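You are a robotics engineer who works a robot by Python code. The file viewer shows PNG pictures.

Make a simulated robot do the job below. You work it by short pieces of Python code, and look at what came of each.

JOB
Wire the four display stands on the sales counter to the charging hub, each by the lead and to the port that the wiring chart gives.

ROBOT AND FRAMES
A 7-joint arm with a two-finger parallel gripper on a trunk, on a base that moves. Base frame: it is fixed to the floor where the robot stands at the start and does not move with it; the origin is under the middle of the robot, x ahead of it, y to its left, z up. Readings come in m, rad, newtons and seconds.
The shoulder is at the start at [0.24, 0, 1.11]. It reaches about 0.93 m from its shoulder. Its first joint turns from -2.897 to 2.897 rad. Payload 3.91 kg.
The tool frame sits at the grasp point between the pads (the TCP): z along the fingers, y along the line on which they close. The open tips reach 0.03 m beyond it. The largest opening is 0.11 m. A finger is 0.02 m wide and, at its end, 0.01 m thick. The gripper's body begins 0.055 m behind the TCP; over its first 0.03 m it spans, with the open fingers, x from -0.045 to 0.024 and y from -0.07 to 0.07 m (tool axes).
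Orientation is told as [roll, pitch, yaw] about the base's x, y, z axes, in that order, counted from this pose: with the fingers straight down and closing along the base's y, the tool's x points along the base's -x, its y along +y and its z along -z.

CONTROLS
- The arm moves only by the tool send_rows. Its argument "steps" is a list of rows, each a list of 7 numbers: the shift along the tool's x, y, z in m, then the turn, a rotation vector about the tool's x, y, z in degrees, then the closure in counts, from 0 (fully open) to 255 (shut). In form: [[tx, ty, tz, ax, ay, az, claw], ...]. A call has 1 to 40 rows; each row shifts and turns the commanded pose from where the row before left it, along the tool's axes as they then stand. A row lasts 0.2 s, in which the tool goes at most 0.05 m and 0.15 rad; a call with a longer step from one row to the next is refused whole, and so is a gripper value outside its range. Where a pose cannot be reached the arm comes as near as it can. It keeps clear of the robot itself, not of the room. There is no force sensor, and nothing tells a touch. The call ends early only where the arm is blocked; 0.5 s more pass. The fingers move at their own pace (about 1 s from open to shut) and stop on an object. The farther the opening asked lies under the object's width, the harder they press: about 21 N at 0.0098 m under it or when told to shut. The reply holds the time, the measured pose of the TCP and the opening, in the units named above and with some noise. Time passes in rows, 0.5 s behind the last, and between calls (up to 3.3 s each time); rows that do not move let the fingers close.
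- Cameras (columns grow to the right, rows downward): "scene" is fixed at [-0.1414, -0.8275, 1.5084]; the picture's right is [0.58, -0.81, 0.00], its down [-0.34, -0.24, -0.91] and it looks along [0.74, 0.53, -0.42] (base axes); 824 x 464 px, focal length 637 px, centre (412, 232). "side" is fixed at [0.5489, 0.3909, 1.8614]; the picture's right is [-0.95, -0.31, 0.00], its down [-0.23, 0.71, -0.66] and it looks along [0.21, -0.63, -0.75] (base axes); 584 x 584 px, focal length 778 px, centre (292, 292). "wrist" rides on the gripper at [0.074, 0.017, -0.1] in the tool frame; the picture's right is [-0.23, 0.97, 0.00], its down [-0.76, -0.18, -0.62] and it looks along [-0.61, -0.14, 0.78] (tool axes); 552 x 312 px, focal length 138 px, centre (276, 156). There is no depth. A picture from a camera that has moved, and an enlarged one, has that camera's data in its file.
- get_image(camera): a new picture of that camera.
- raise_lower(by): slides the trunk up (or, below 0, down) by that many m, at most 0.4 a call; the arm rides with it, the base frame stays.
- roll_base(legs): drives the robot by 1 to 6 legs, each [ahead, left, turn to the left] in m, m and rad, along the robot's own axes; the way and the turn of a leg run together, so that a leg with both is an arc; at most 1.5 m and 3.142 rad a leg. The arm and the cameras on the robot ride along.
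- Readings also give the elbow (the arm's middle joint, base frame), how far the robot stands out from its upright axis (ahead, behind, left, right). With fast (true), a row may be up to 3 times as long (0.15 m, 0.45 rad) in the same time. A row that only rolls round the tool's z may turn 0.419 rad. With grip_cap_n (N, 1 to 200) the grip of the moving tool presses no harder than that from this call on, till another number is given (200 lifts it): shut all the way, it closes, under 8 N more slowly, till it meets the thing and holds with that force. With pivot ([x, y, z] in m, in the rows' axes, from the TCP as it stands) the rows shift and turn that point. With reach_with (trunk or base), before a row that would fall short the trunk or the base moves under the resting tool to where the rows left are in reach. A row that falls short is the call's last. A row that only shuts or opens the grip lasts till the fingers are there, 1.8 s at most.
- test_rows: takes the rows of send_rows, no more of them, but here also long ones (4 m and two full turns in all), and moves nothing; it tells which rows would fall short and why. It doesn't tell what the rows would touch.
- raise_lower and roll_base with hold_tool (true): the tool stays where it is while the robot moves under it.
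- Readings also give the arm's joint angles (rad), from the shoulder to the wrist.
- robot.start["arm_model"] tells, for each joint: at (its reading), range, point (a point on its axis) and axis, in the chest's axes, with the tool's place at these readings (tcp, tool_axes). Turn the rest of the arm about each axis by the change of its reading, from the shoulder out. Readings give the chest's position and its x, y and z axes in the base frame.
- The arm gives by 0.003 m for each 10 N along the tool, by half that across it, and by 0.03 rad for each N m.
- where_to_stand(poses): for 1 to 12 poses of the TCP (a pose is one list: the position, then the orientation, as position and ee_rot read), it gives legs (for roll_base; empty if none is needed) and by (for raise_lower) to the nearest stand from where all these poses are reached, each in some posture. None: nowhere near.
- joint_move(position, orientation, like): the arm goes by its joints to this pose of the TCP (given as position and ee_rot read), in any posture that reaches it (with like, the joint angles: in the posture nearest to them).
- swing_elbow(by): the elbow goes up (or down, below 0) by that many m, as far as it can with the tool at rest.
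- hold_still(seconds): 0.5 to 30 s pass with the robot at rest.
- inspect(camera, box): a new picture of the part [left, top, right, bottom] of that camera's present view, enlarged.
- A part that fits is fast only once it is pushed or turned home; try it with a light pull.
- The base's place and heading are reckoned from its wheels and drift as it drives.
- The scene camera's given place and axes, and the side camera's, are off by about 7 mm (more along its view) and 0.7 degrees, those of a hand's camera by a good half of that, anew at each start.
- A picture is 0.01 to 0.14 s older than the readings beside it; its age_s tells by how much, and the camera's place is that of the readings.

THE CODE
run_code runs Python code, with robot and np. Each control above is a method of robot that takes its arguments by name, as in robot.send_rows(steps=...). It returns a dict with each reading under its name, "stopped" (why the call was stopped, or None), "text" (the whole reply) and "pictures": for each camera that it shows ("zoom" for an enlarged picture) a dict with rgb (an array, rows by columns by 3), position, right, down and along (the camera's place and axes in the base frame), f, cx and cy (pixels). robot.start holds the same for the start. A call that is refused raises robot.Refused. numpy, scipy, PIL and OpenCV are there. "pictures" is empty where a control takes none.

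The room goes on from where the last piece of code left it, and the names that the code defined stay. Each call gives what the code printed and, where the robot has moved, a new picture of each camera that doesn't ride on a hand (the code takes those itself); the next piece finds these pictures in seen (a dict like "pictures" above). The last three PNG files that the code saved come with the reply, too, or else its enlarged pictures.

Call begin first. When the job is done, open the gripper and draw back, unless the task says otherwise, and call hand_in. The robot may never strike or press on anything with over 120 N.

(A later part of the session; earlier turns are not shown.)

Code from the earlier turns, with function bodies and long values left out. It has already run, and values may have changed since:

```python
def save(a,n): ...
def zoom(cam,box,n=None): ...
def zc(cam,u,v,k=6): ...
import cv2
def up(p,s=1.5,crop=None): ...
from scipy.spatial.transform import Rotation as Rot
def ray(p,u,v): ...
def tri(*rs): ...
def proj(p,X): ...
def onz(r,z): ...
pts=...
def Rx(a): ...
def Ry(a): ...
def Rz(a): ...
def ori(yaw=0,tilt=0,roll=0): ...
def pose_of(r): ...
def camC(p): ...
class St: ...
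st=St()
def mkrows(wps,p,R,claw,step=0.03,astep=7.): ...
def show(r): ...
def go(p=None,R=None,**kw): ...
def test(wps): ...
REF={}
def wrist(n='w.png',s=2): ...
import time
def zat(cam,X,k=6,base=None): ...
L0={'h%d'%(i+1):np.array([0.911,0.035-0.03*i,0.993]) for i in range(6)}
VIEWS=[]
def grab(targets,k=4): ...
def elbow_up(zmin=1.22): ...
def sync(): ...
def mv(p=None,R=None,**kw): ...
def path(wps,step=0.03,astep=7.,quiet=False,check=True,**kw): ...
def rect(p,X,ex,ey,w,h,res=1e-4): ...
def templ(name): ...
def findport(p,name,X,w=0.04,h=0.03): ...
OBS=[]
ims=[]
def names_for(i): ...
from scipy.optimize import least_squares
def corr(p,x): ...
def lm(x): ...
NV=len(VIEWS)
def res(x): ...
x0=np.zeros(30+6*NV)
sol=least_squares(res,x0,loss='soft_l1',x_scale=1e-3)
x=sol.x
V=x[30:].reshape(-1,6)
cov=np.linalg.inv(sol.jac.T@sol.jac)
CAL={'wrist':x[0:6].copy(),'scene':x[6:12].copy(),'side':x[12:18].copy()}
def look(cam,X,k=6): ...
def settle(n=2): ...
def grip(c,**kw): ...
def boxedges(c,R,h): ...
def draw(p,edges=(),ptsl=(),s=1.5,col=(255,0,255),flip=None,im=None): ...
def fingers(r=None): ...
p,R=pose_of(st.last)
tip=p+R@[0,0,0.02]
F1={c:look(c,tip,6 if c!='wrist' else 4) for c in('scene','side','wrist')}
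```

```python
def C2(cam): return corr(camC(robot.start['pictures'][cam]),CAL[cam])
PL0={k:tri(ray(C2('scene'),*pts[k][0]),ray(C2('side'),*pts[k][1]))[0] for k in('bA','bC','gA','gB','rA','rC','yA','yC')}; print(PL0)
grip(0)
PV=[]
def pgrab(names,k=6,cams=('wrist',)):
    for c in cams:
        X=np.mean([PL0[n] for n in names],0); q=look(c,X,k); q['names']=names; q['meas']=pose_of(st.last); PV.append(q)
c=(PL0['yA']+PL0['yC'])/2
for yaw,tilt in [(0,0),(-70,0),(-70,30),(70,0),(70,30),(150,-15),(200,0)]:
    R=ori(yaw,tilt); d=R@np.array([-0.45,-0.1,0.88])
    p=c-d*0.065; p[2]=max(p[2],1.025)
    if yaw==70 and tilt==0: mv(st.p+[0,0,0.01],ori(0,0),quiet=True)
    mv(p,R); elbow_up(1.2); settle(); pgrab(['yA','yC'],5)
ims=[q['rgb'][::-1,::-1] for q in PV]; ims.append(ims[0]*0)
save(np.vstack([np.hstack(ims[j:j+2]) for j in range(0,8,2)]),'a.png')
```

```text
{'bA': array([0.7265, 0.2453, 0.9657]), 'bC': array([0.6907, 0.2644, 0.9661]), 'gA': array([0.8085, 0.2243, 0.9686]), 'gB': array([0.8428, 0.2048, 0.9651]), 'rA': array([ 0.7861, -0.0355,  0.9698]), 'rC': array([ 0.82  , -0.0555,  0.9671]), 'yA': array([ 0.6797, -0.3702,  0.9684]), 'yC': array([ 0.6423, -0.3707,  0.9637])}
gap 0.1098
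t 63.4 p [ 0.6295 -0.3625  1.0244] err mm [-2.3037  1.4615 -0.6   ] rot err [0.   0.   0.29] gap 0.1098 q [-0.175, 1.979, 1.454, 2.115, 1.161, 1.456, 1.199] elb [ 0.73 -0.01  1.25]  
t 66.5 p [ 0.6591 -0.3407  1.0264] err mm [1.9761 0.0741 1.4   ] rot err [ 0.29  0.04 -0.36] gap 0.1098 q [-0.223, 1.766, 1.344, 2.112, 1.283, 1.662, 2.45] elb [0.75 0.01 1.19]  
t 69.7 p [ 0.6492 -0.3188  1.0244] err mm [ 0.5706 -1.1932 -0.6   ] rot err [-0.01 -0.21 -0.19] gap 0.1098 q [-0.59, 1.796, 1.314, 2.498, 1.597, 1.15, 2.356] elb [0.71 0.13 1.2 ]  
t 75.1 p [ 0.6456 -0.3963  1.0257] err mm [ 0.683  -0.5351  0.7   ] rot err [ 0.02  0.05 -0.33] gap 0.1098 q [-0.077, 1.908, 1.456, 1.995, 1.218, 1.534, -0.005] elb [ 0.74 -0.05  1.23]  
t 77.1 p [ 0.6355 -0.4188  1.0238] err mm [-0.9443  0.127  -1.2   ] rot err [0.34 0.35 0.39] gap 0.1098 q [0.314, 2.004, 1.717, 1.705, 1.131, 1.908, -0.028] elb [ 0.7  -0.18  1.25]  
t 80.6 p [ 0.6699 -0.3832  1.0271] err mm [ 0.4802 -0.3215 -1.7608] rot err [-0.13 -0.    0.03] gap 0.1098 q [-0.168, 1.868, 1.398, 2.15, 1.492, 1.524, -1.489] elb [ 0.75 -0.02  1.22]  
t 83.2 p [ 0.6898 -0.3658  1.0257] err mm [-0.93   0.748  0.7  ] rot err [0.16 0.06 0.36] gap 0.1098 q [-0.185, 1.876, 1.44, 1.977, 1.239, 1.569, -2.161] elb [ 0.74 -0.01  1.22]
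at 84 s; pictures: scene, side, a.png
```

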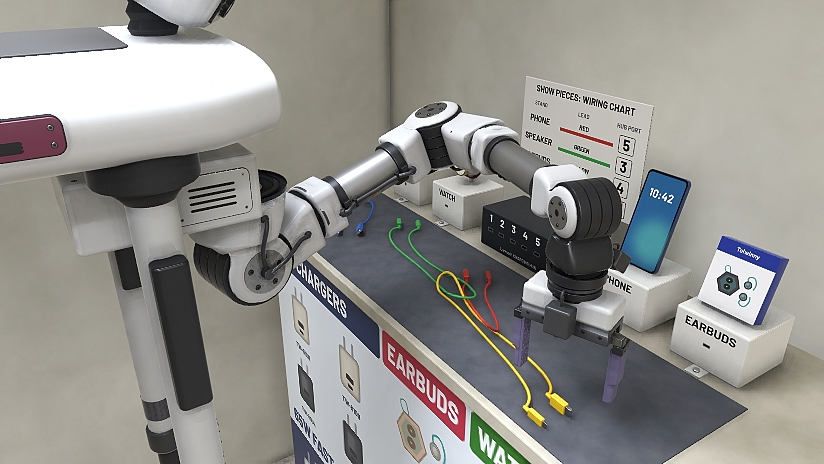

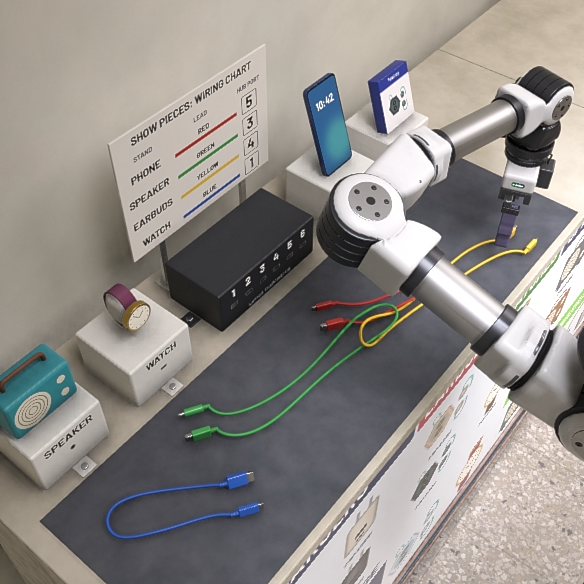

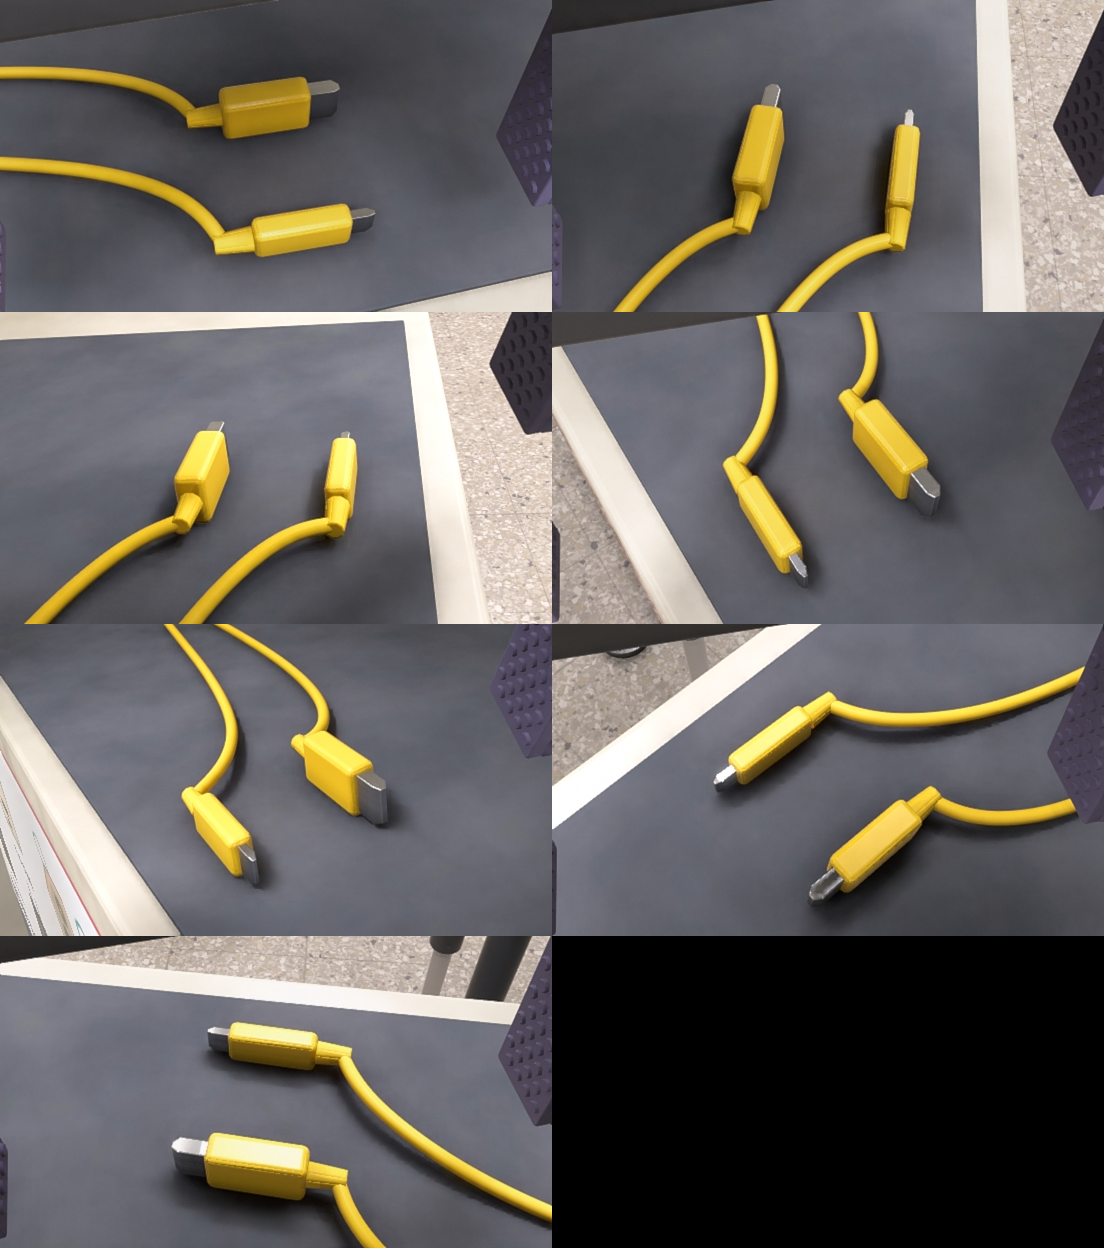

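```python
from scipy.spatial import ConvexHull
def chroma(rgb,col):
    a=cv2.GaussianBlur(rgb.astype(np.float32),(0,0),0.7); R_,G_,B_=a[...,0],a[...,1],a[...,2]; s=a.max(2)+12
    if col=='y': return (np.minimum(R_,G_*1.25)-B_)/s
    if col=='r': return (R_-np.maximum(G_,B_))/s
    if col=='g': return (G_-np.maximum(R_,B_))/s*1.4
    if col=='b': return (B_-np.maximum(R_,G_*0.8))/s-0.08
def contour(p,col,thr=0.36):
    key='ct'+col
    if key in p: return p[key]
    c=cv2.resize(chroma(p['rgb'],col),None,fx=3,fy=3,interpolation=cv2.INTER_LINEAR)
    m=(c>thr).astype(np.uint8); m=cv2.morphologyEx(m,cv2.MORPH_OPEN,np.ones((3,3),np.uint8))
    cs,hi=cv2.findContours(m,cv2.RETR_CCOMP,cv2.CHAIN_APPROX_NONE)
    P=[c_[::5,0,:] for c_,h_ in zip(cs,hi[0] if hi is not None else []) if cv2.contourArea(c_)>(300 if h_[3]<0 else 8000)]
    P=(np.vstack(P)+0.5)/3 if P else np.zeros((0,2))
    H_,W_=p['rgb'].shape[:2]; P=P[(P[:,0]>2)&(P[:,0]<W_-2)&(P[:,1]>2)&(P[:,1]<H_-2)]
    p[key]=P; return P
def sdpoly(P,V):
    V=cv2.convexHull(V.astype(np.float32),returnPoints=False)[:,0],V
    V=V[1][V[0]]; A=V; E=np.roll(V,-1,0)-V
    d=P[:,None,:]-A[None]; t=np.clip((d*E).sum(2)/((E*E).sum(1)+1e-12),0,1)
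    dist=np.sqrt(((d-t[...,None]*E)**2).sum(2)).min(1)
    cr=E[None,:,0]*d[...,1]-E[None,:,1]*d[...,0]
    ins=(cr>=0).all(1)|(cr<=0).all(1)
    return np.where(ins,-dist,dist)
SG=np.array([[i,j,k] for i in(-1,1) for j in(-1,1) for k in(-1,1)],float)
ANG=np.linspace(0,2*np.pi,16,endpoint=False)
def ring(x,r): return np.c_[np.full(16,x),r*np.cos(ANG),r*np.sin(ANG)]
# plug frame: x toward the tip, y wide, z thin; origin at the body's centre. dims: L W H r, boot length, r1, r2
DIM={'A':np.array([.025,.017,.0095,.0015,.010,.0035,.0025]),'C':np.array([.024,.0125,.007,.0015,.010,.003,.0023]),'B':np.array([.024,.011,.011,.001,.010,.0035,.0025])}
def parts(kind,d=None):
    d=DIM[kind] if d is None else d; L_,W_,H_,r,Lb,r1,r2=d
    body=np.vstack([ring(-L_/2+r,W_/2-r),ring(L_/2-r,W_/2-r)]) if kind=='B' else SG*[L_/2-r,W_/2-r,H_/2-r]
    return [(body,r),(np.vstack([ring(-L_/2,r1),ring(-L_/2-Lb,r2)]),0.)]
def sdplug(q,P,c,R,kind,d=None):
    sc=((c-q['position'])@q['along'])/q['f']
    return np.min([sdpoly(P,proj(q,c+V@R.T))*sc-r for V,r in parts(kind,d)],0)
def plugR(yaw,pitch=0,roll=0): return Rz(yaw)@Ry(-pitch)@Rx(roll)
def ypr(R):
    y,p_,r_=Rot.from_matrix(R).as_euler('ZYX',degrees=True); return np.array([y,-p_,(r_+90)%180-90])
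MET={'A':[.009,.012,.0048],'C':[.0065,.0084,.0028],'B':[.009,.0045,.0045]}
def plugedges(c,R,kind):
    d=DIM[kind]; m=np.array(MET[kind])
    return boxedges(c,R,d[:3]/2)+boxedges(c+R[:,0]*(d[0]/2+m[0]/2),R,m/2)+[(c-R[:,0]*d[0]/2,c-R[:,0]*(d[0]/2+d[4]))]
def fitplug(views,name,c,R,scales=(0.003,0.0012,0.0005,0.00025),occl=None,verbose=False):
    col,kind=name[0],name[1]; c=np.array(c,float)
    for s in scales:
        Ps=[]
        for q in views:
            P=contour(q,col); P=P[np.linalg.norm(P-proj(q,c),axis=1)<0.035*q['f']/((c-q['position'])@q['along'])]
            if len(P): P=P[np.abs(sdplug(q,P,c,R,kind))<3*s]
            if occl is not None and len(P): P=P[~occl(q,P,c)]
            Ps.append(P)
        def f(z):
            c1=c+z[:3]*1e-3; R1=R@Rot.from_rotvec(z[3:]*0.1).as_matrix()
            return np.concatenate([sdplug(q,P,c1,R1,kind)/s for q,P in zip(views,Ps) if len(P)]+[z*0.03])
        so=least_squares(f,np.zeros(6),loss='cauchy',diff_step=None,x_scale=1.,max_nfev=25,jac=lambda z:np.stack([(f(z+e*0.01)-f(z-e*0.01))/0.02 for e in np.eye(6)],1))
        c=c+so.x[:3]*1e-3; R=R@Rot.from_rotvec(so.x[3:]*0.1).as_matrix()
    inl=[int((np.abs(sdplug(q,P,c,R,kind))<0.0003).sum()) if len(P) else 0 for q,P in zip(views,Ps)]
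    return c,R,inl
mv([0.72,-0.25,1.10],ori(60,0)); mv([0.75,-0.15,1.12],ori(0,0)); elbow_up()
pgrab(['yA','yC'],6,('scene','side'))
PL={}
for n in('yA','yC'):
    c,R,inl=fitplug(PV,n,PL0[n],plugR(-95,0,90)); PL[n]=(c,R); print(n,c,ypr(R),inl)
ims=[draw(q,plugedges(*PL['yA'],'A')+plugedges(*PL['yC'],'C'),s=1.5) for q in PV]
save(np.vstack([np.hstack(ims[j:j+2]) for j in (0,4)]),'a.png'); save(ims[-2],'b.png'); save(ims[-1],'c.png')
```

```text
t 88.3 p [ 0.721  -0.2494  1.099 ] err mm [ 1.0004  0.581  -1.    ] rot err [-0.49 -0.05 -0.18] gap 0.1098 q [-0.525, 1.859, 1.187, 2.068, 1.131, 1.744, 0.461] elb [0.71 0.11 1.22]  
t 90.6 p [ 0.7506 -0.1502  1.1219] err mm [ 0.5989 -0.2301  1.9   ] rot err [-0.11 -0.17  0.17] gap 0.1098 q [-0.803, 1.859, 1.112, 2.075, 1.086, 1.806, 1.744] elb [0.66 0.18 1.23]  
yA [ 0.6807 -0.371   0.9648] [-92.4206  -0.2346 -87.5852] [70, 142, 5, 100, 40, 62, 70, 100, 72]
yC [ 0.6409 -0.3713  0.9632] [-91.8759   0.8747 -85.8081] [66, 79, 6, 58, 36, 57, 65, 121, 35]
at 91 s; pictures: scene, side, a.png, b.png, c.png
```

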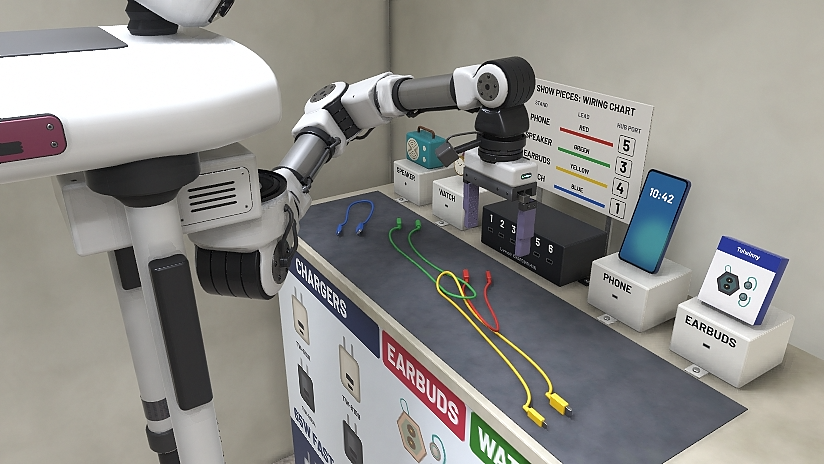

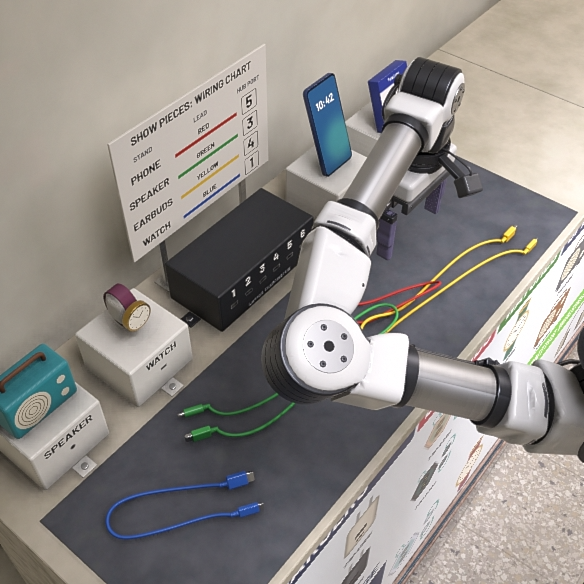

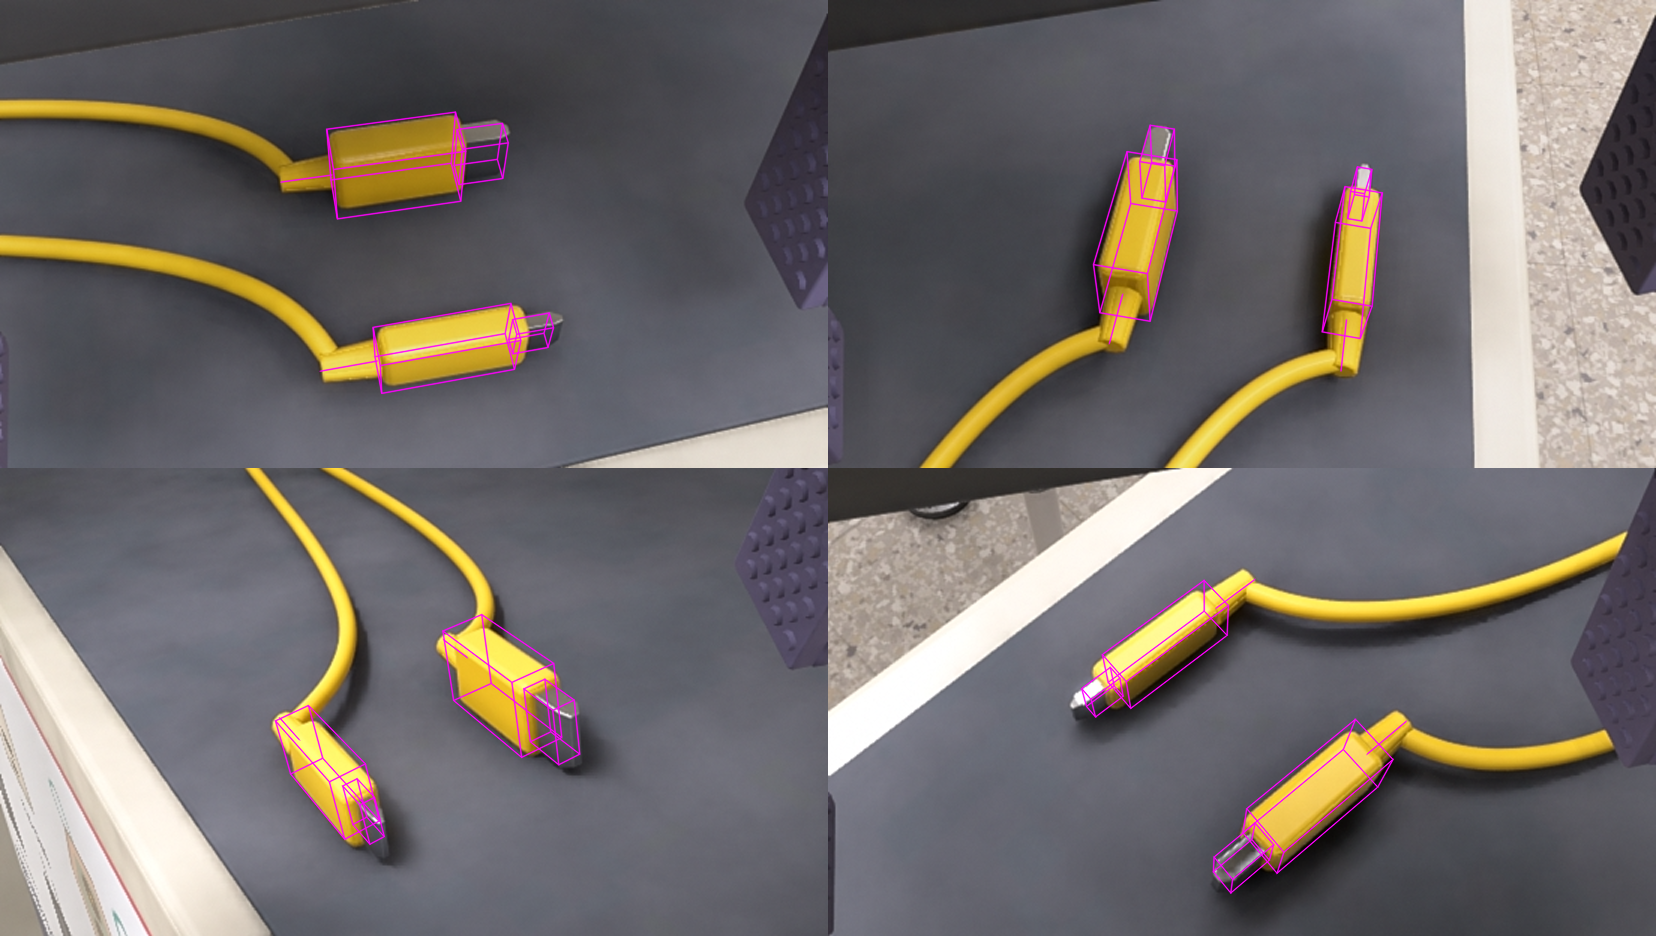

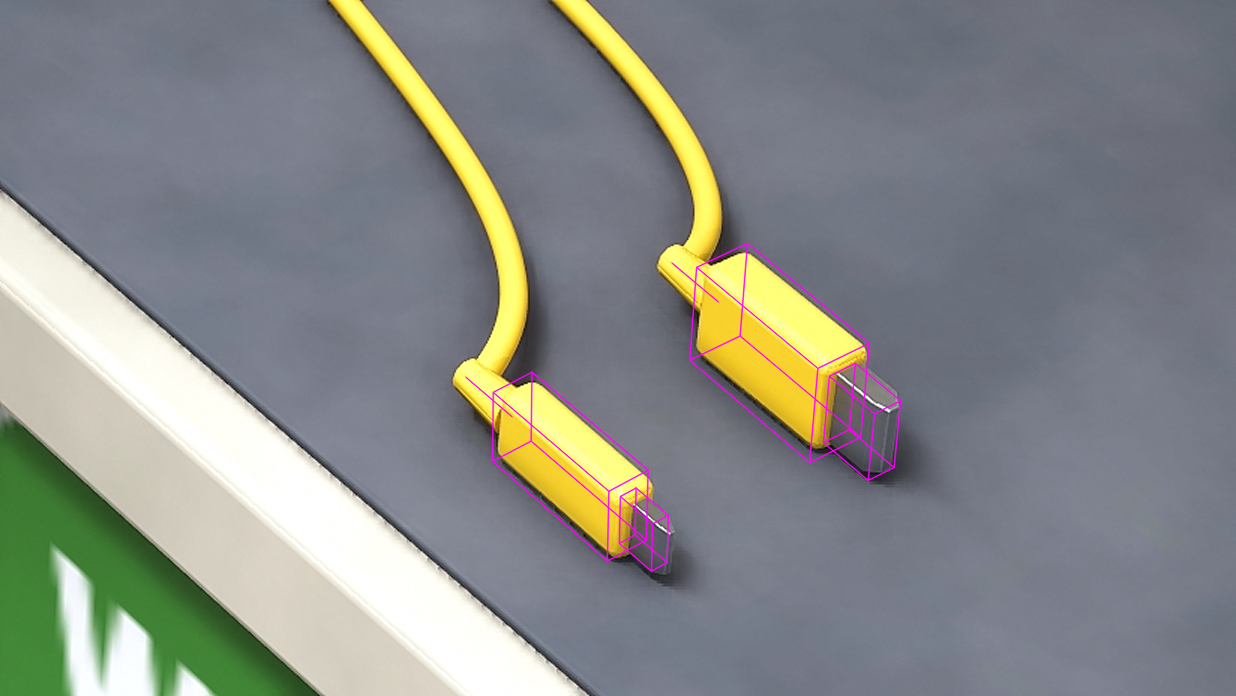

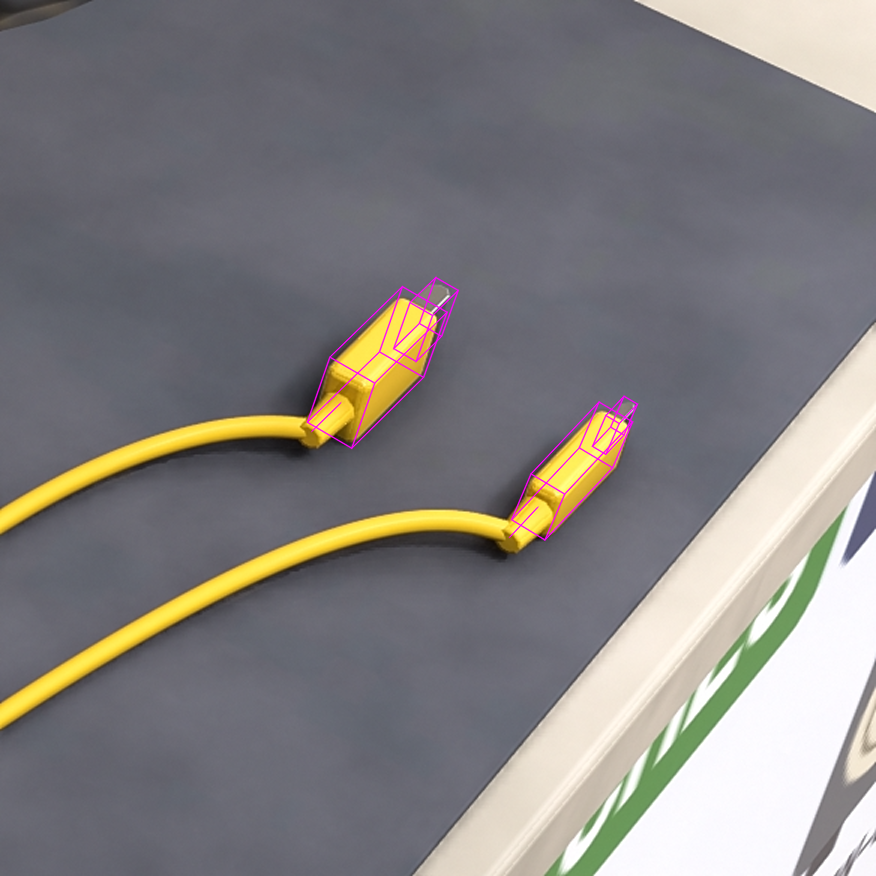

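```python
n0=len(x); WV=[i for i,q in enumerate(PV) if q['cam']=='wrist']
def unpack(z):
    xx=z[:n0]; o=n0; pv=z[o:o+6*len(WV)].reshape(-1,6); o+=6*len(WV)
    P_={}; Dm={}
    for n in('yA','yC'):
        P_[n]=(PL[n][0]+z[o:o+3],PL[n][1]@Rot.from_rotvec(z[o+3:o+6]).as_matrix()); o+=6
        Dm[n[1]]=DIM[n[1]]+z[o:o+7]; o+=7
    cams=[]
    for i,q in enumerate(PV):
        if q['cam']=='wrist': cams.append(corr(corr(q['raw'],xx[:6]),pv[WV.index(i)]))
        else: cams.append(corr(q['raw'],xx[6:12] if q['cam']=='scene' else xx[12:18]))
    return xx,pv,P_,Dm,cams
z=np.r_[x,np.zeros(6*len(WV)+26)]
t0=time.time()
for s in (0.001,0.0004,0.0002):
    xx,pv,P_,Dm,cams=unpack(z); SEL={}
    for i,q in enumerate(cams):
        for n in P_:
            P=contour(PV[i],'y'); SEL[i,n]=P[np.abs(sdplug(q,P,*P_[n],n[1],Dm[n[1]]))<3*s]
    def rob(v): return np.sign(v)*np.sqrt(np.log1p(v*v))
    def F(z):
        xx,pv,P_,Dm,cams=unpack(z); out=[res(xx),(pv[:,:3]/0.0006).ravel(),(pv[:,3:]/0.002).ravel()]
        for (i,n),P in SEL.items():
            if len(P): out.append(rob(sdplug(cams[i],P,*P_[n],n[1],Dm[n[1]])/s)*0.7)
        for k in Dm: out.append((Dm[k]-DIM[k])/0.003)
        return np.concatenate(out)
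    def J(z):
        f0=F(z); return np.stack([(F(z+e*1e-5)-f0)/1e-5 for e in np.eye(len(z))],1)
    so=least_squares(F,z,jac=J,x_scale=1e-3,max_nfev=5); z=so.x
    xx,pv,P_,Dm,cams=unpack(z); print(s,so.cost,time.time()-t0)
print('hand',xx[:3]*1e3,np.degrees(xx[3:6])); print('scene',xx[6:9]*1e3,np.degrees(xx[9:12])); print('side',xx[12:15]*1e3,np.degrees(xx[15:18]))
print(lm(xx)); print(np.c_[pv[:,:3]*1e3,np.degrees(pv[:,3:])].round(2)); print({k:v*1e3 for k,v in Dm.items()})
for n in P_: print(n,P_[n][0],ypr(P_[n][1]))
print(np.sqrt(np.diag(np.linalg.inv(so.jac.T@so.jac)))[:22]*1e3)
```

```text
0.001 160.70149013567698 44.28225660324097
0.0004 190.71293763720018 82.94576358795166
0.0002 201.1461154257957 107.38777923583984
hand [ 0.102   4.6666 -0.0434] [ 0.3775 -0.0287 -0.2871]
scene [ 2.3247 -0.1901 10.9108] [ 0.1879 -0.5226 -0.2288]
side [-7.3836  1.5521 -0.721 ] [-0.1247  0.0529 -0.3234]
{'h1': array([0.9087, 0.0469, 0.9957]), 'h2': array([0.9089, 0.0149, 0.9957]), 'h3': array([ 0.9091, -0.0171,  0.9957]), 'h4': array([ 0.9093, -0.0491,  0.9957]), 'h5': array([ 0.9096, -0.0811,  0.9957]), 'h6': array([ 0.9098, -0.1131,  0.9957]), 'spk': array([0.9067, 0.3517, 0.9957]), 'wat': array([0.9078, 0.1919, 0.9957]), 'pho': array([ 0.9107, -0.2581,  0.9957]), 'ear': array([ 0.9117, -0.418 ,  0.9957])}
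[[ 0.09 -0.24 -0.16  0.02  0.01  0.06]
 [ 1.12  0.13 -0.09 -0.03  0.06  0.02]
 [-0.33 -0.13 -0.24  0.02 -0.13 -0.07]
 [-0.38 -0.12 -0.15  0.03 -0.05  0.  ]
 [ 0.26  0.83  0.63 -0.08  0.08 -0.02]
 [-0.65 -1.12  0.23  0.09 -0.03  0.  ]
 [-0.52 -0.69 -0.37  0.11 -0.07  0.02]]
{'A': array([26.4297, 16.298 ,  9.5795,  2.4735,  9.7517,  3.6948,  2.7959]), 'C': array([26.3975, 12.0631,  7.5591,  2.3029,  9.6921,  3.7209,  2.7865])}
yA [ 0.6817 -0.3718  0.9662] [-92.0909  -0.1062 -89.5256]
yC [ 0.6417 -0.3728  0.9641] [-92.3731   0.0873 -88.9428]
[0.3553 0.5327 0.4787 1.5809 1.6108 1.0224 0.8661 1.336  0.8982 0.9575 0.8504 1.171  1.8321 1.1634 1.0233 0.9635 1.4794 0.8194 0.303  0.2692 0.6605 1.2194]
at 91 s; pictures: none, as the robot has not moved
```

```python
x=xx.copy(); CAL={'wrist':x[0:6].copy(),'scene':x[6:12].copy(),'side':x[12:18].copy()}; L=lm(x); DIM.update(Dm); PL.update(P_); ZM=0.958
DIM['B']=np.array([.0264,.0113,.0113,.0012,.0097,.0037,.0028])
mv([0.70,-0.42,1.15],ori(0,0)); elbow_up()
init={'bA':(-135,-60),'bC':(-135,-60),'gA':(45,90),'gB':(45,0),'rA':(55,90),'rC':(55,90)}
ims={}
for pair in(('bA','bC'),('gA','gB'),('rA','rC')):
    X=(PL0[pair[0]]+PL0[pair[1]])/2; vs=[look(c,X) for c in('scene','side')]
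    for n in pair:
        best=None
        for ro in(60,90,120):
            c,R,inl=fitplug(vs,n,PL0[n],plugR(init[n][0],0,ro))
            if best is None or sum(inl)>sum(best[2]): best=(c,R,inl)
        PL[n]=best[:2]; print(n,best[0],ypr(best[1]),best[2])
    E=plugedges(*PL[pair[0]],pair[0][1])+plugedges(*PL[pair[1]],pair[1][1])
    ims[pair]=np.hstack([draw(vs[0],E,s=1.5)[148:548,318:918],draw(vs[1],E,s=1.5)[238:638,138:738]])
save(np.vstack(list(ims.values())),'a.png')
q={c:corr(F1[c]['raw'],CAL[c]) for c in CAL}
save(np.hstack([draw(q['scene'],fingers(F1['r']))[100:600,450:950],draw(q['side'],fingers(F1['r']))[150:650,250:750],draw(q['wrist'],fingers(F1['r']),s=2)[50:550,250:850]]),'b.png')
```

```text
t 93.0 p [ 0.6989 -0.4226  1.1497] err mm [-1.0917 -2.5586 -0.3   ] rot err [ 0.17  0.29 -0.12] gap 0.1098 q [0.002, 2.016, 1.337, 1.625, 1.1, 1.763, 1.422] elb [ 0.72 -0.07  1.27]  
bA [0.7274 0.2445 0.9673] [-122.872     2.1471   60.5153] [46, 214]
bC [0.6904 0.2646 0.9656] [-122.644     0.2003   69.8528] [48, 194]
gA [0.8095 0.2235 0.966 ] [59.4637 -1.094  87.512 ] [62, 186]
gB [0.8439 0.2031 0.9634] [59.7336 -0.2387 45.7323] [51, 194]
rA [ 0.7873 -0.0366  0.9659] [56.432  -1.263  87.2259] [88, 182]
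rC [ 0.8222 -0.0564  0.9638] [56.5893 -0.3043 85.5112] [98, 173]
at 93 s; pictures: scene, side, a.png, b.png
```

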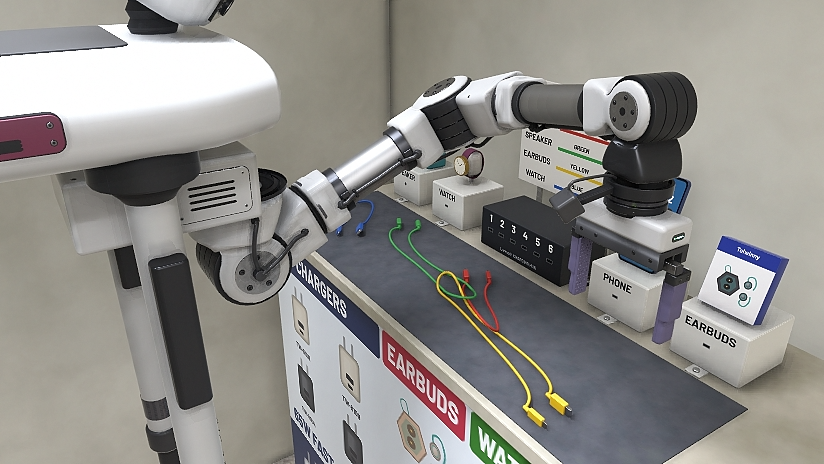

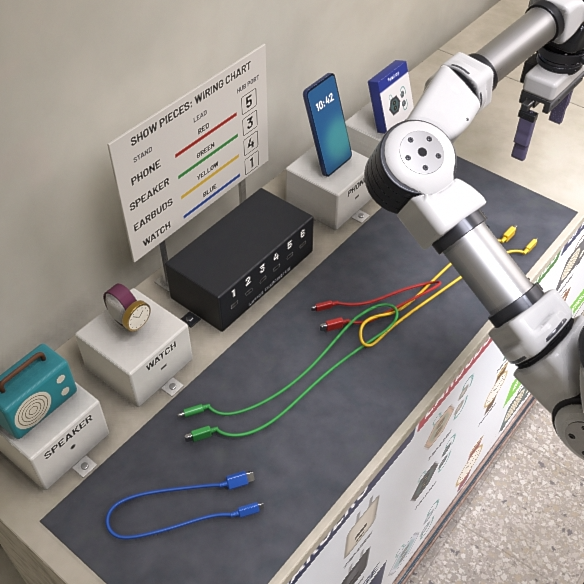

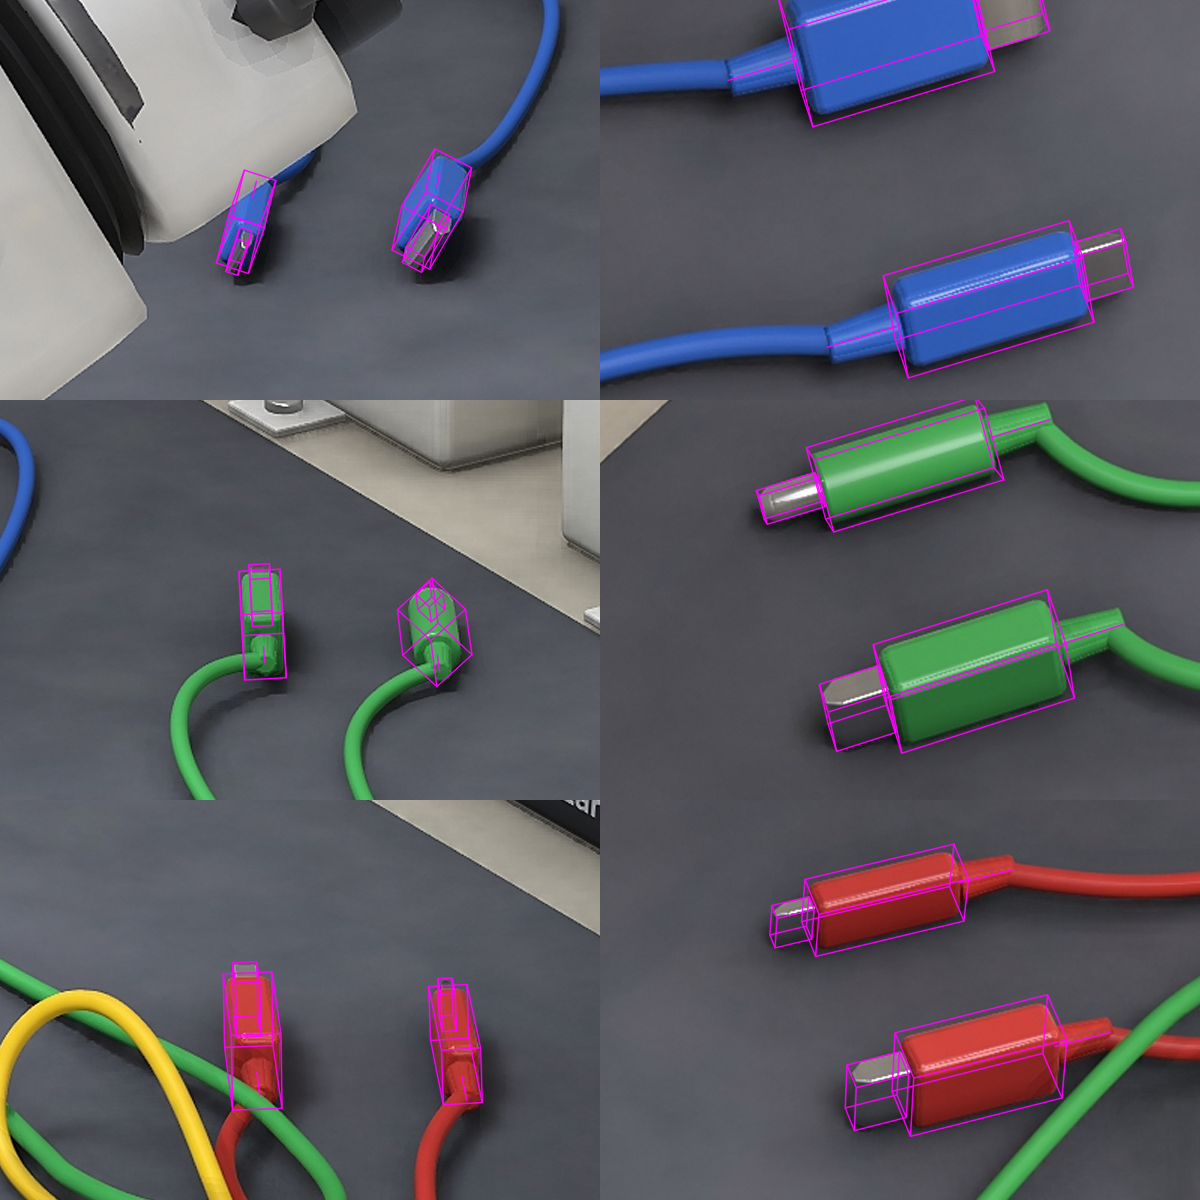

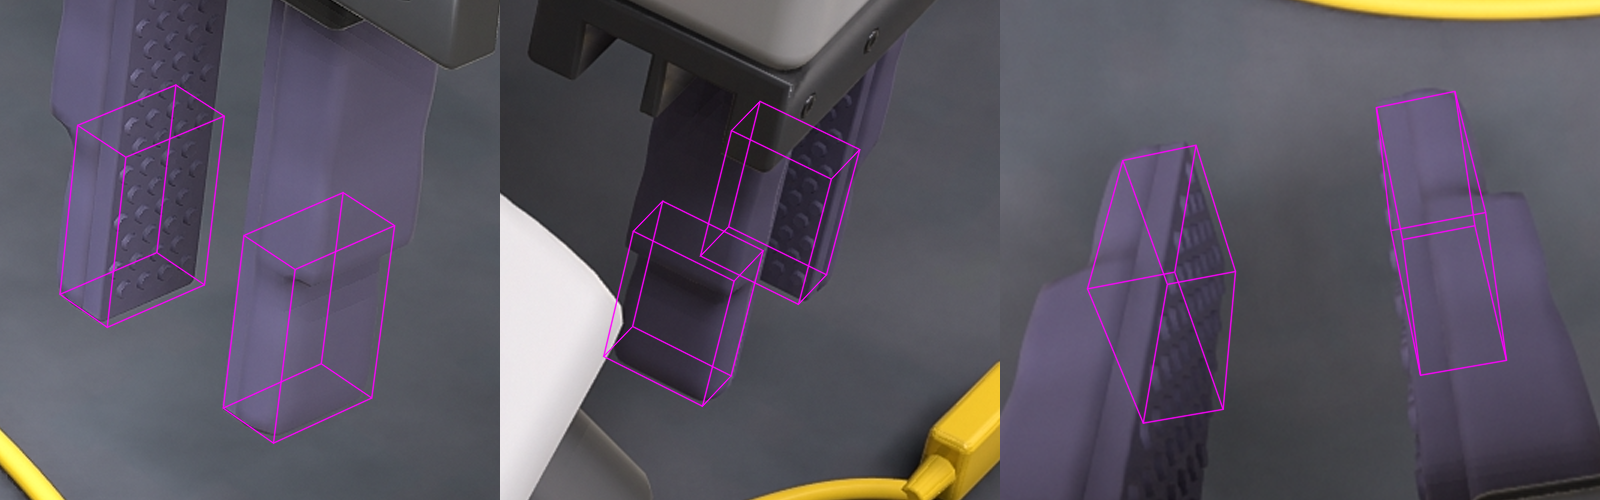

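```python
def ortho(q,z=ZM+0.003,res=0.0007,t0=0.45,t1=-0.52,s0=0.95,s1=0.60):
    im=rect(q,[(s0+s1)/2,(t0+t1)/2,z],[0,-1,0],[-1,0,0],t0-t1,s0-s1,res); im=np.ascontiguousarray(im)
    f=lambda s,t:(int((t0-t)/res),int((s0-s)/res))
    for t in np.arange(-0.5,0.45,0.05):
        for s in np.arange(0.6,0.95,0.05): cv2.drawMarker(im,f(s,t),(255,255,255),cv2.MARKER_CROSS,5,1)
        cv2.putText(im,'%.2f'%t,(f(s1,t)[0]-15,im.shape[0]-4),0,0.4,(0,255,255),1)
    for s in np.arange(0.65,0.95,0.05): cv2.putText(im,'%.2f'%s,(2,f(s,0)[1]+4),0,0.4,(0,255,255),1)
    for n,X in L.items(): cv2.circle(im,f(X[0],X[1]),4,(255,0,255),-1); cv2.putText(im,n,(f(X[0],X[1])[0]-10,f(X[0],X[1])[1]-8),0,0.4,(255,0,255),1)
    return im
save(np.vstack([ortho(C2('side')),ortho(C2('scene'))]),'a.png')
def plen(cam,P,z=ZM+0.004):
    Q=np.array([onz(ray(C2(cam),*p),z) for p in P]); return np.linalg.norm(np.diff(Q,axis=0),axis=1).sum()
print('blue',plen('side',[(222,485),(170,490),(130,497),(112,510),(107,523),(115,536),(135,537),(180,526),(210,516),(230,514)]))
print('green',plen('side',[(212,404),(220,412),(240,412),(275,397),(310,370),(350,323),(370,307),(388,304),(398,315),(392,329),(360,348),(320,377),(280,412),(255,430),(232,435),(218,430)]))
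print('red',plen('side',[(337,301),(360,303),(395,293),(425,284),(440,283),(430,293),(395,312),(365,322),(350,319)]))
print('yellow',plen('side',[(502,241),(480,243),(455,262),(425,290),(400,310),(375,317),(362,330),(364,344),(373,344),(400,320),(440,292),(480,262),(505,251),(523,252)]))
```

```text
blue 0.3210157812956807
green 0.7130079400411111
red 0.33972180941196917
yellow 0.6810084531557821
at 93 s; pictures: a.png
```

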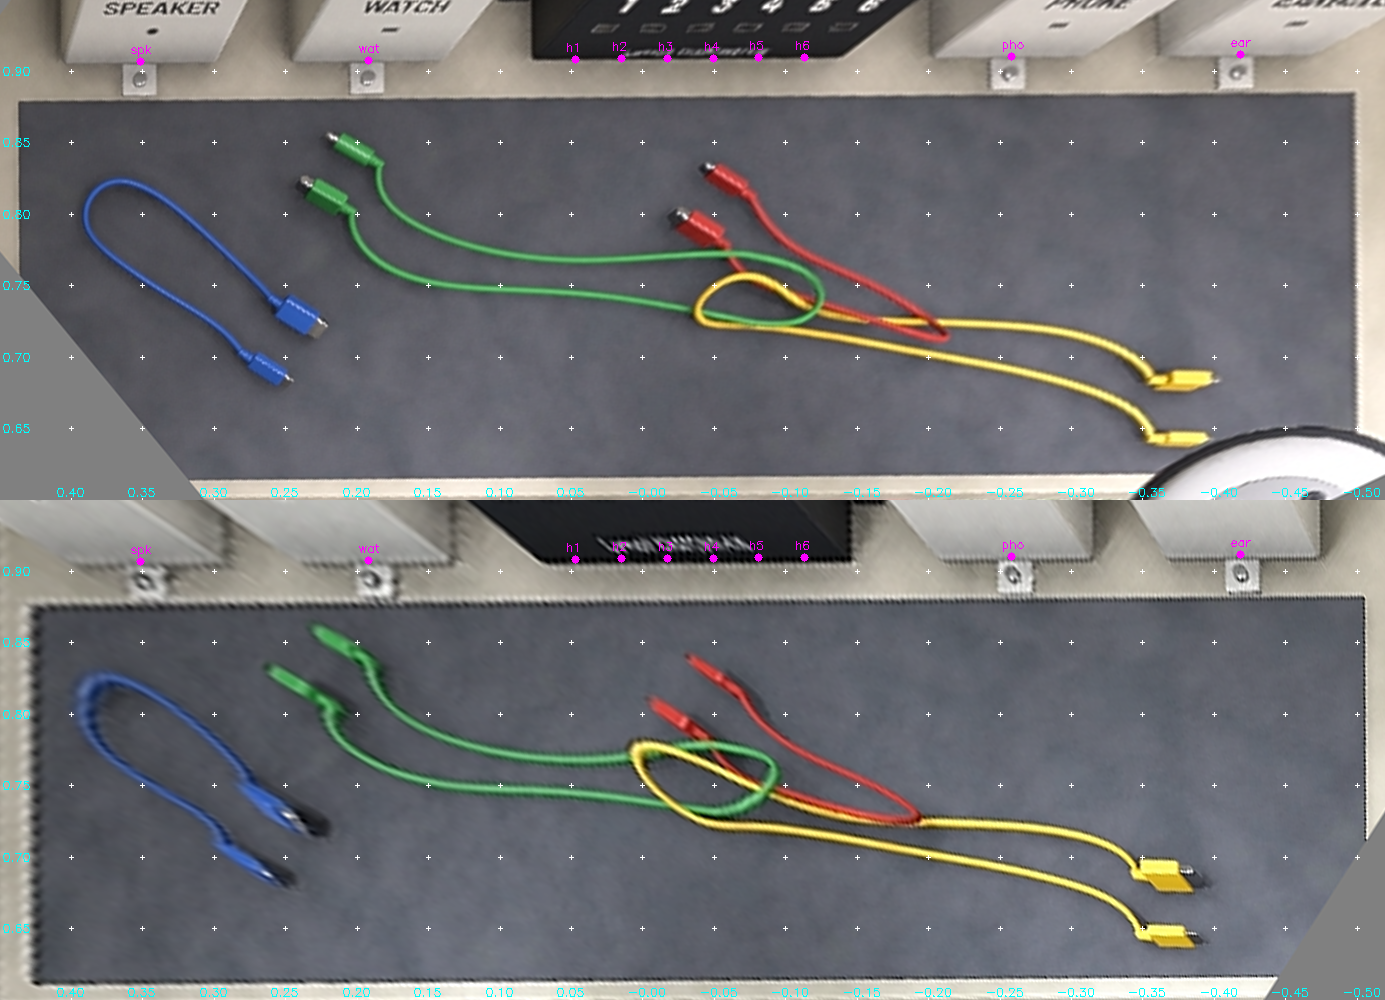

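```python
mv([0.78,-0.15,1.10],ori(0,10)); elbow_up(); mv([0.84,-0.04,1.03],ori(0,20)); settle(4)
def hubloc():
    q=look('wrist',L['h4']+[0,0.01,0],4); ob=[]
    for n in('h2','h3','h4','h5','h6'):
        uv,sc,Y,im=findport(q,n,L[n],0.03,0.02)
        if sc>0.75: ob.append((L[n],uv))
    def f(d):
        q2=dict(q); q2['position']=q['position']+d*1e-3
        return np.concatenate([proj(q2,X)-uv for X,uv in ob])
    d=least_squares(f,np.zeros(3)).x
    return d,len(ob)
p0,Rr0=pose_of(st.last); cum=np.zeros(3)
def rawstep(d):
    rows=[[float(v) for v in st.R.T@np.array(d)]+[0,0,0,int(st.claw)]]+[[0,0,0,0,0,0,int(st.claw)]]*2
    st.last=robot.send_rows(steps=rows); st.p=st.p+d
for d in [(0,0,0),(0,.5,0),(0,.5,0),(0,.5,0),(0,-.5,0),(0,-.5,0),(0,-.5,0),(0,0,.5),(0,0,.5),(0,0,-.5),(0,0,-.5),(-5,0,0),(-5,0,0),(5,0,0),(5,0,0),(-20,0,0),(20,0,0)]:
    rawstep(np.array(d)*1e-3); cum+=d; p,R=pose_of(st.last); dv,n=hubloc()
    print('cmd',cum,'read',((p-p0)*1e3).round(2),'vis',((p-p0)*1e3+dv).round(2),'vis-read',dv.round(2),n,np.degrees(Rot.from_matrix(R@st.R.T).as_rotvec()).round(2))
```

```text
t 95.5 p [ 0.7797 -0.1484  1.098 ] err mm [-0.2966  1.5601 -2.    ] rot err [ 0.06 -0.08 -0.28] gap 0.1098 q [-0.815, 1.806, 1.143, 2.138, 1.309, 1.756, 1.761] elb [0.66 0.19 1.21]  
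t 98.2 p [ 0.8399 -0.0406  1.0309] err mm [-0.0772 -0.5528  0.9   ] rot err [-0.    0.06  0.17] gap 0.1098 q [-1.143, 1.833, 1.367, 2.208, 1.55, 1.417, 2.028] elb [0.57 0.26 1.21]  
cmd [0. 0. 0.] read [0. 0. 0.] vis [-0.93 -0.34  0.76] vis-read [-0.93 -0.34  0.76] 5 [0.11 0.06 0.21]
cmd [0.  0.5 0. ] read [ 0.28  0.11 -0.1 ] vis [ 0.61  0.56 -0.03] vis-read [0.33 0.45 0.07] 5 [0.11 0.06 0.21]
cmd [0. 1. 0.] read [ 1.54  1.02 -0.2 ] vis [1.52 0.71 0.62] vis-read [-0.01 -0.31  0.82] 5 [0.11 0.06 0.21]
cmd [0.  1.5 0. ] read [ 1.54  1.02 -0.2 ] vis [1.57 0.72 0.57] vis-read [ 0.03 -0.3   0.77] 5 [0.11 0.06 0.21]
cmd [0. 1. 0.] read [ 1.54  1.02 -0.2 ] vis [1.45 0.76 0.65] vis-read [-0.08 -0.26  0.85] 5 [0.11 0.06 0.21]
cmd [0.  0.5 0. ] read [ 1.12  0.43 -0.3 ] vis [ 2.34 -0.71  0.01] vis-read [ 1.22 -1.14  0.31] 5 [0.11 0.06 0.21]
cmd [0. 0. 0.] read [ 1.21  0.47 -0.4 ] vis [ 2.43 -0.76 -0.11] vis-read [ 1.22 -1.22  0.29] 5 [0.11 0.06 0.21]
cmd [0.  0.  0.5] read [ 1.21  0.47 -0.4 ] vis [ 2.43 -0.76 -0.11] vis-read [ 1.22 -1.22  0.29] 5 [0.11 0.06 0.21]
cmd [0. 0. 1.] read [ 1.21  0.47 -0.4 ] vis [ 2.43 -0.76 -0.11] vis-read [ 1.22 -1.22  0.29] 5 [0.11 0.06 0.21]
cmd [0.  0.  0.5] read [ 1.21  0.47 -0.4 ] vis [ 2.43 -0.76 -0.11] vis-read [ 1.22 -1.22  0.29] 5 [0.11 0.06 0.21]
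cmd [0. 0. 0.] read [ 1.21  0.47 -0.4 ] vis [ 2.43 -0.76 -0.11] vis-read [ 1.22 -1.22  0.29] 5 [0.11 0.06 0.21]
cmd [-5.  0.  0.] read [-3.68  0.08  0.4 ] vis [-3.86 -0.46  0.53] vis-read [-0.18 -0.54  0.13] 5 [0.11 0.12 0.15]
cmd [-10.   0.   0.] read [-8.6   1.18 -0.4 ] vis [-8.83  0.82 -0.15] vis-read [-0.23 -0.37  0.25] 5 [0.16 0.18 0.29]
cmd [-5.  0.  0.] read [-4.5   0.84 -0.2 ] vis [-4.89  0.78 -0.67] vis-read [-0.39 -0.05 -0.47] 5 [0.16 0.18 0.29]
cmd [0. 0. 0.] read [ 0.34  1.63 -0.7 ] vis [ 1.3   0.67 -0.21] vis-read [ 0.97 -0.96  0.49] 5 [0.16 0.18 0.29]
cmd [-20.   0.   0.] read [-18.25   1.75   0.6 ] vis [-17.8   2.3  -0.2] vis-read [ 0.46  0.55 -0.8 ] 5 [0.16 0.18 0.29]
cmd [0. 0. 0.] read [ 1.78  1.22 -0.2 ] vis [ 1.96  0.86 -0.43] vis-read [ 0.18 -0.36 -0.23] 5 [0.16 0.18 0.29]
at 111 s; pictures: scene, side, 250_zoom.png, 253_zoom.png, 256_zoom.png
```

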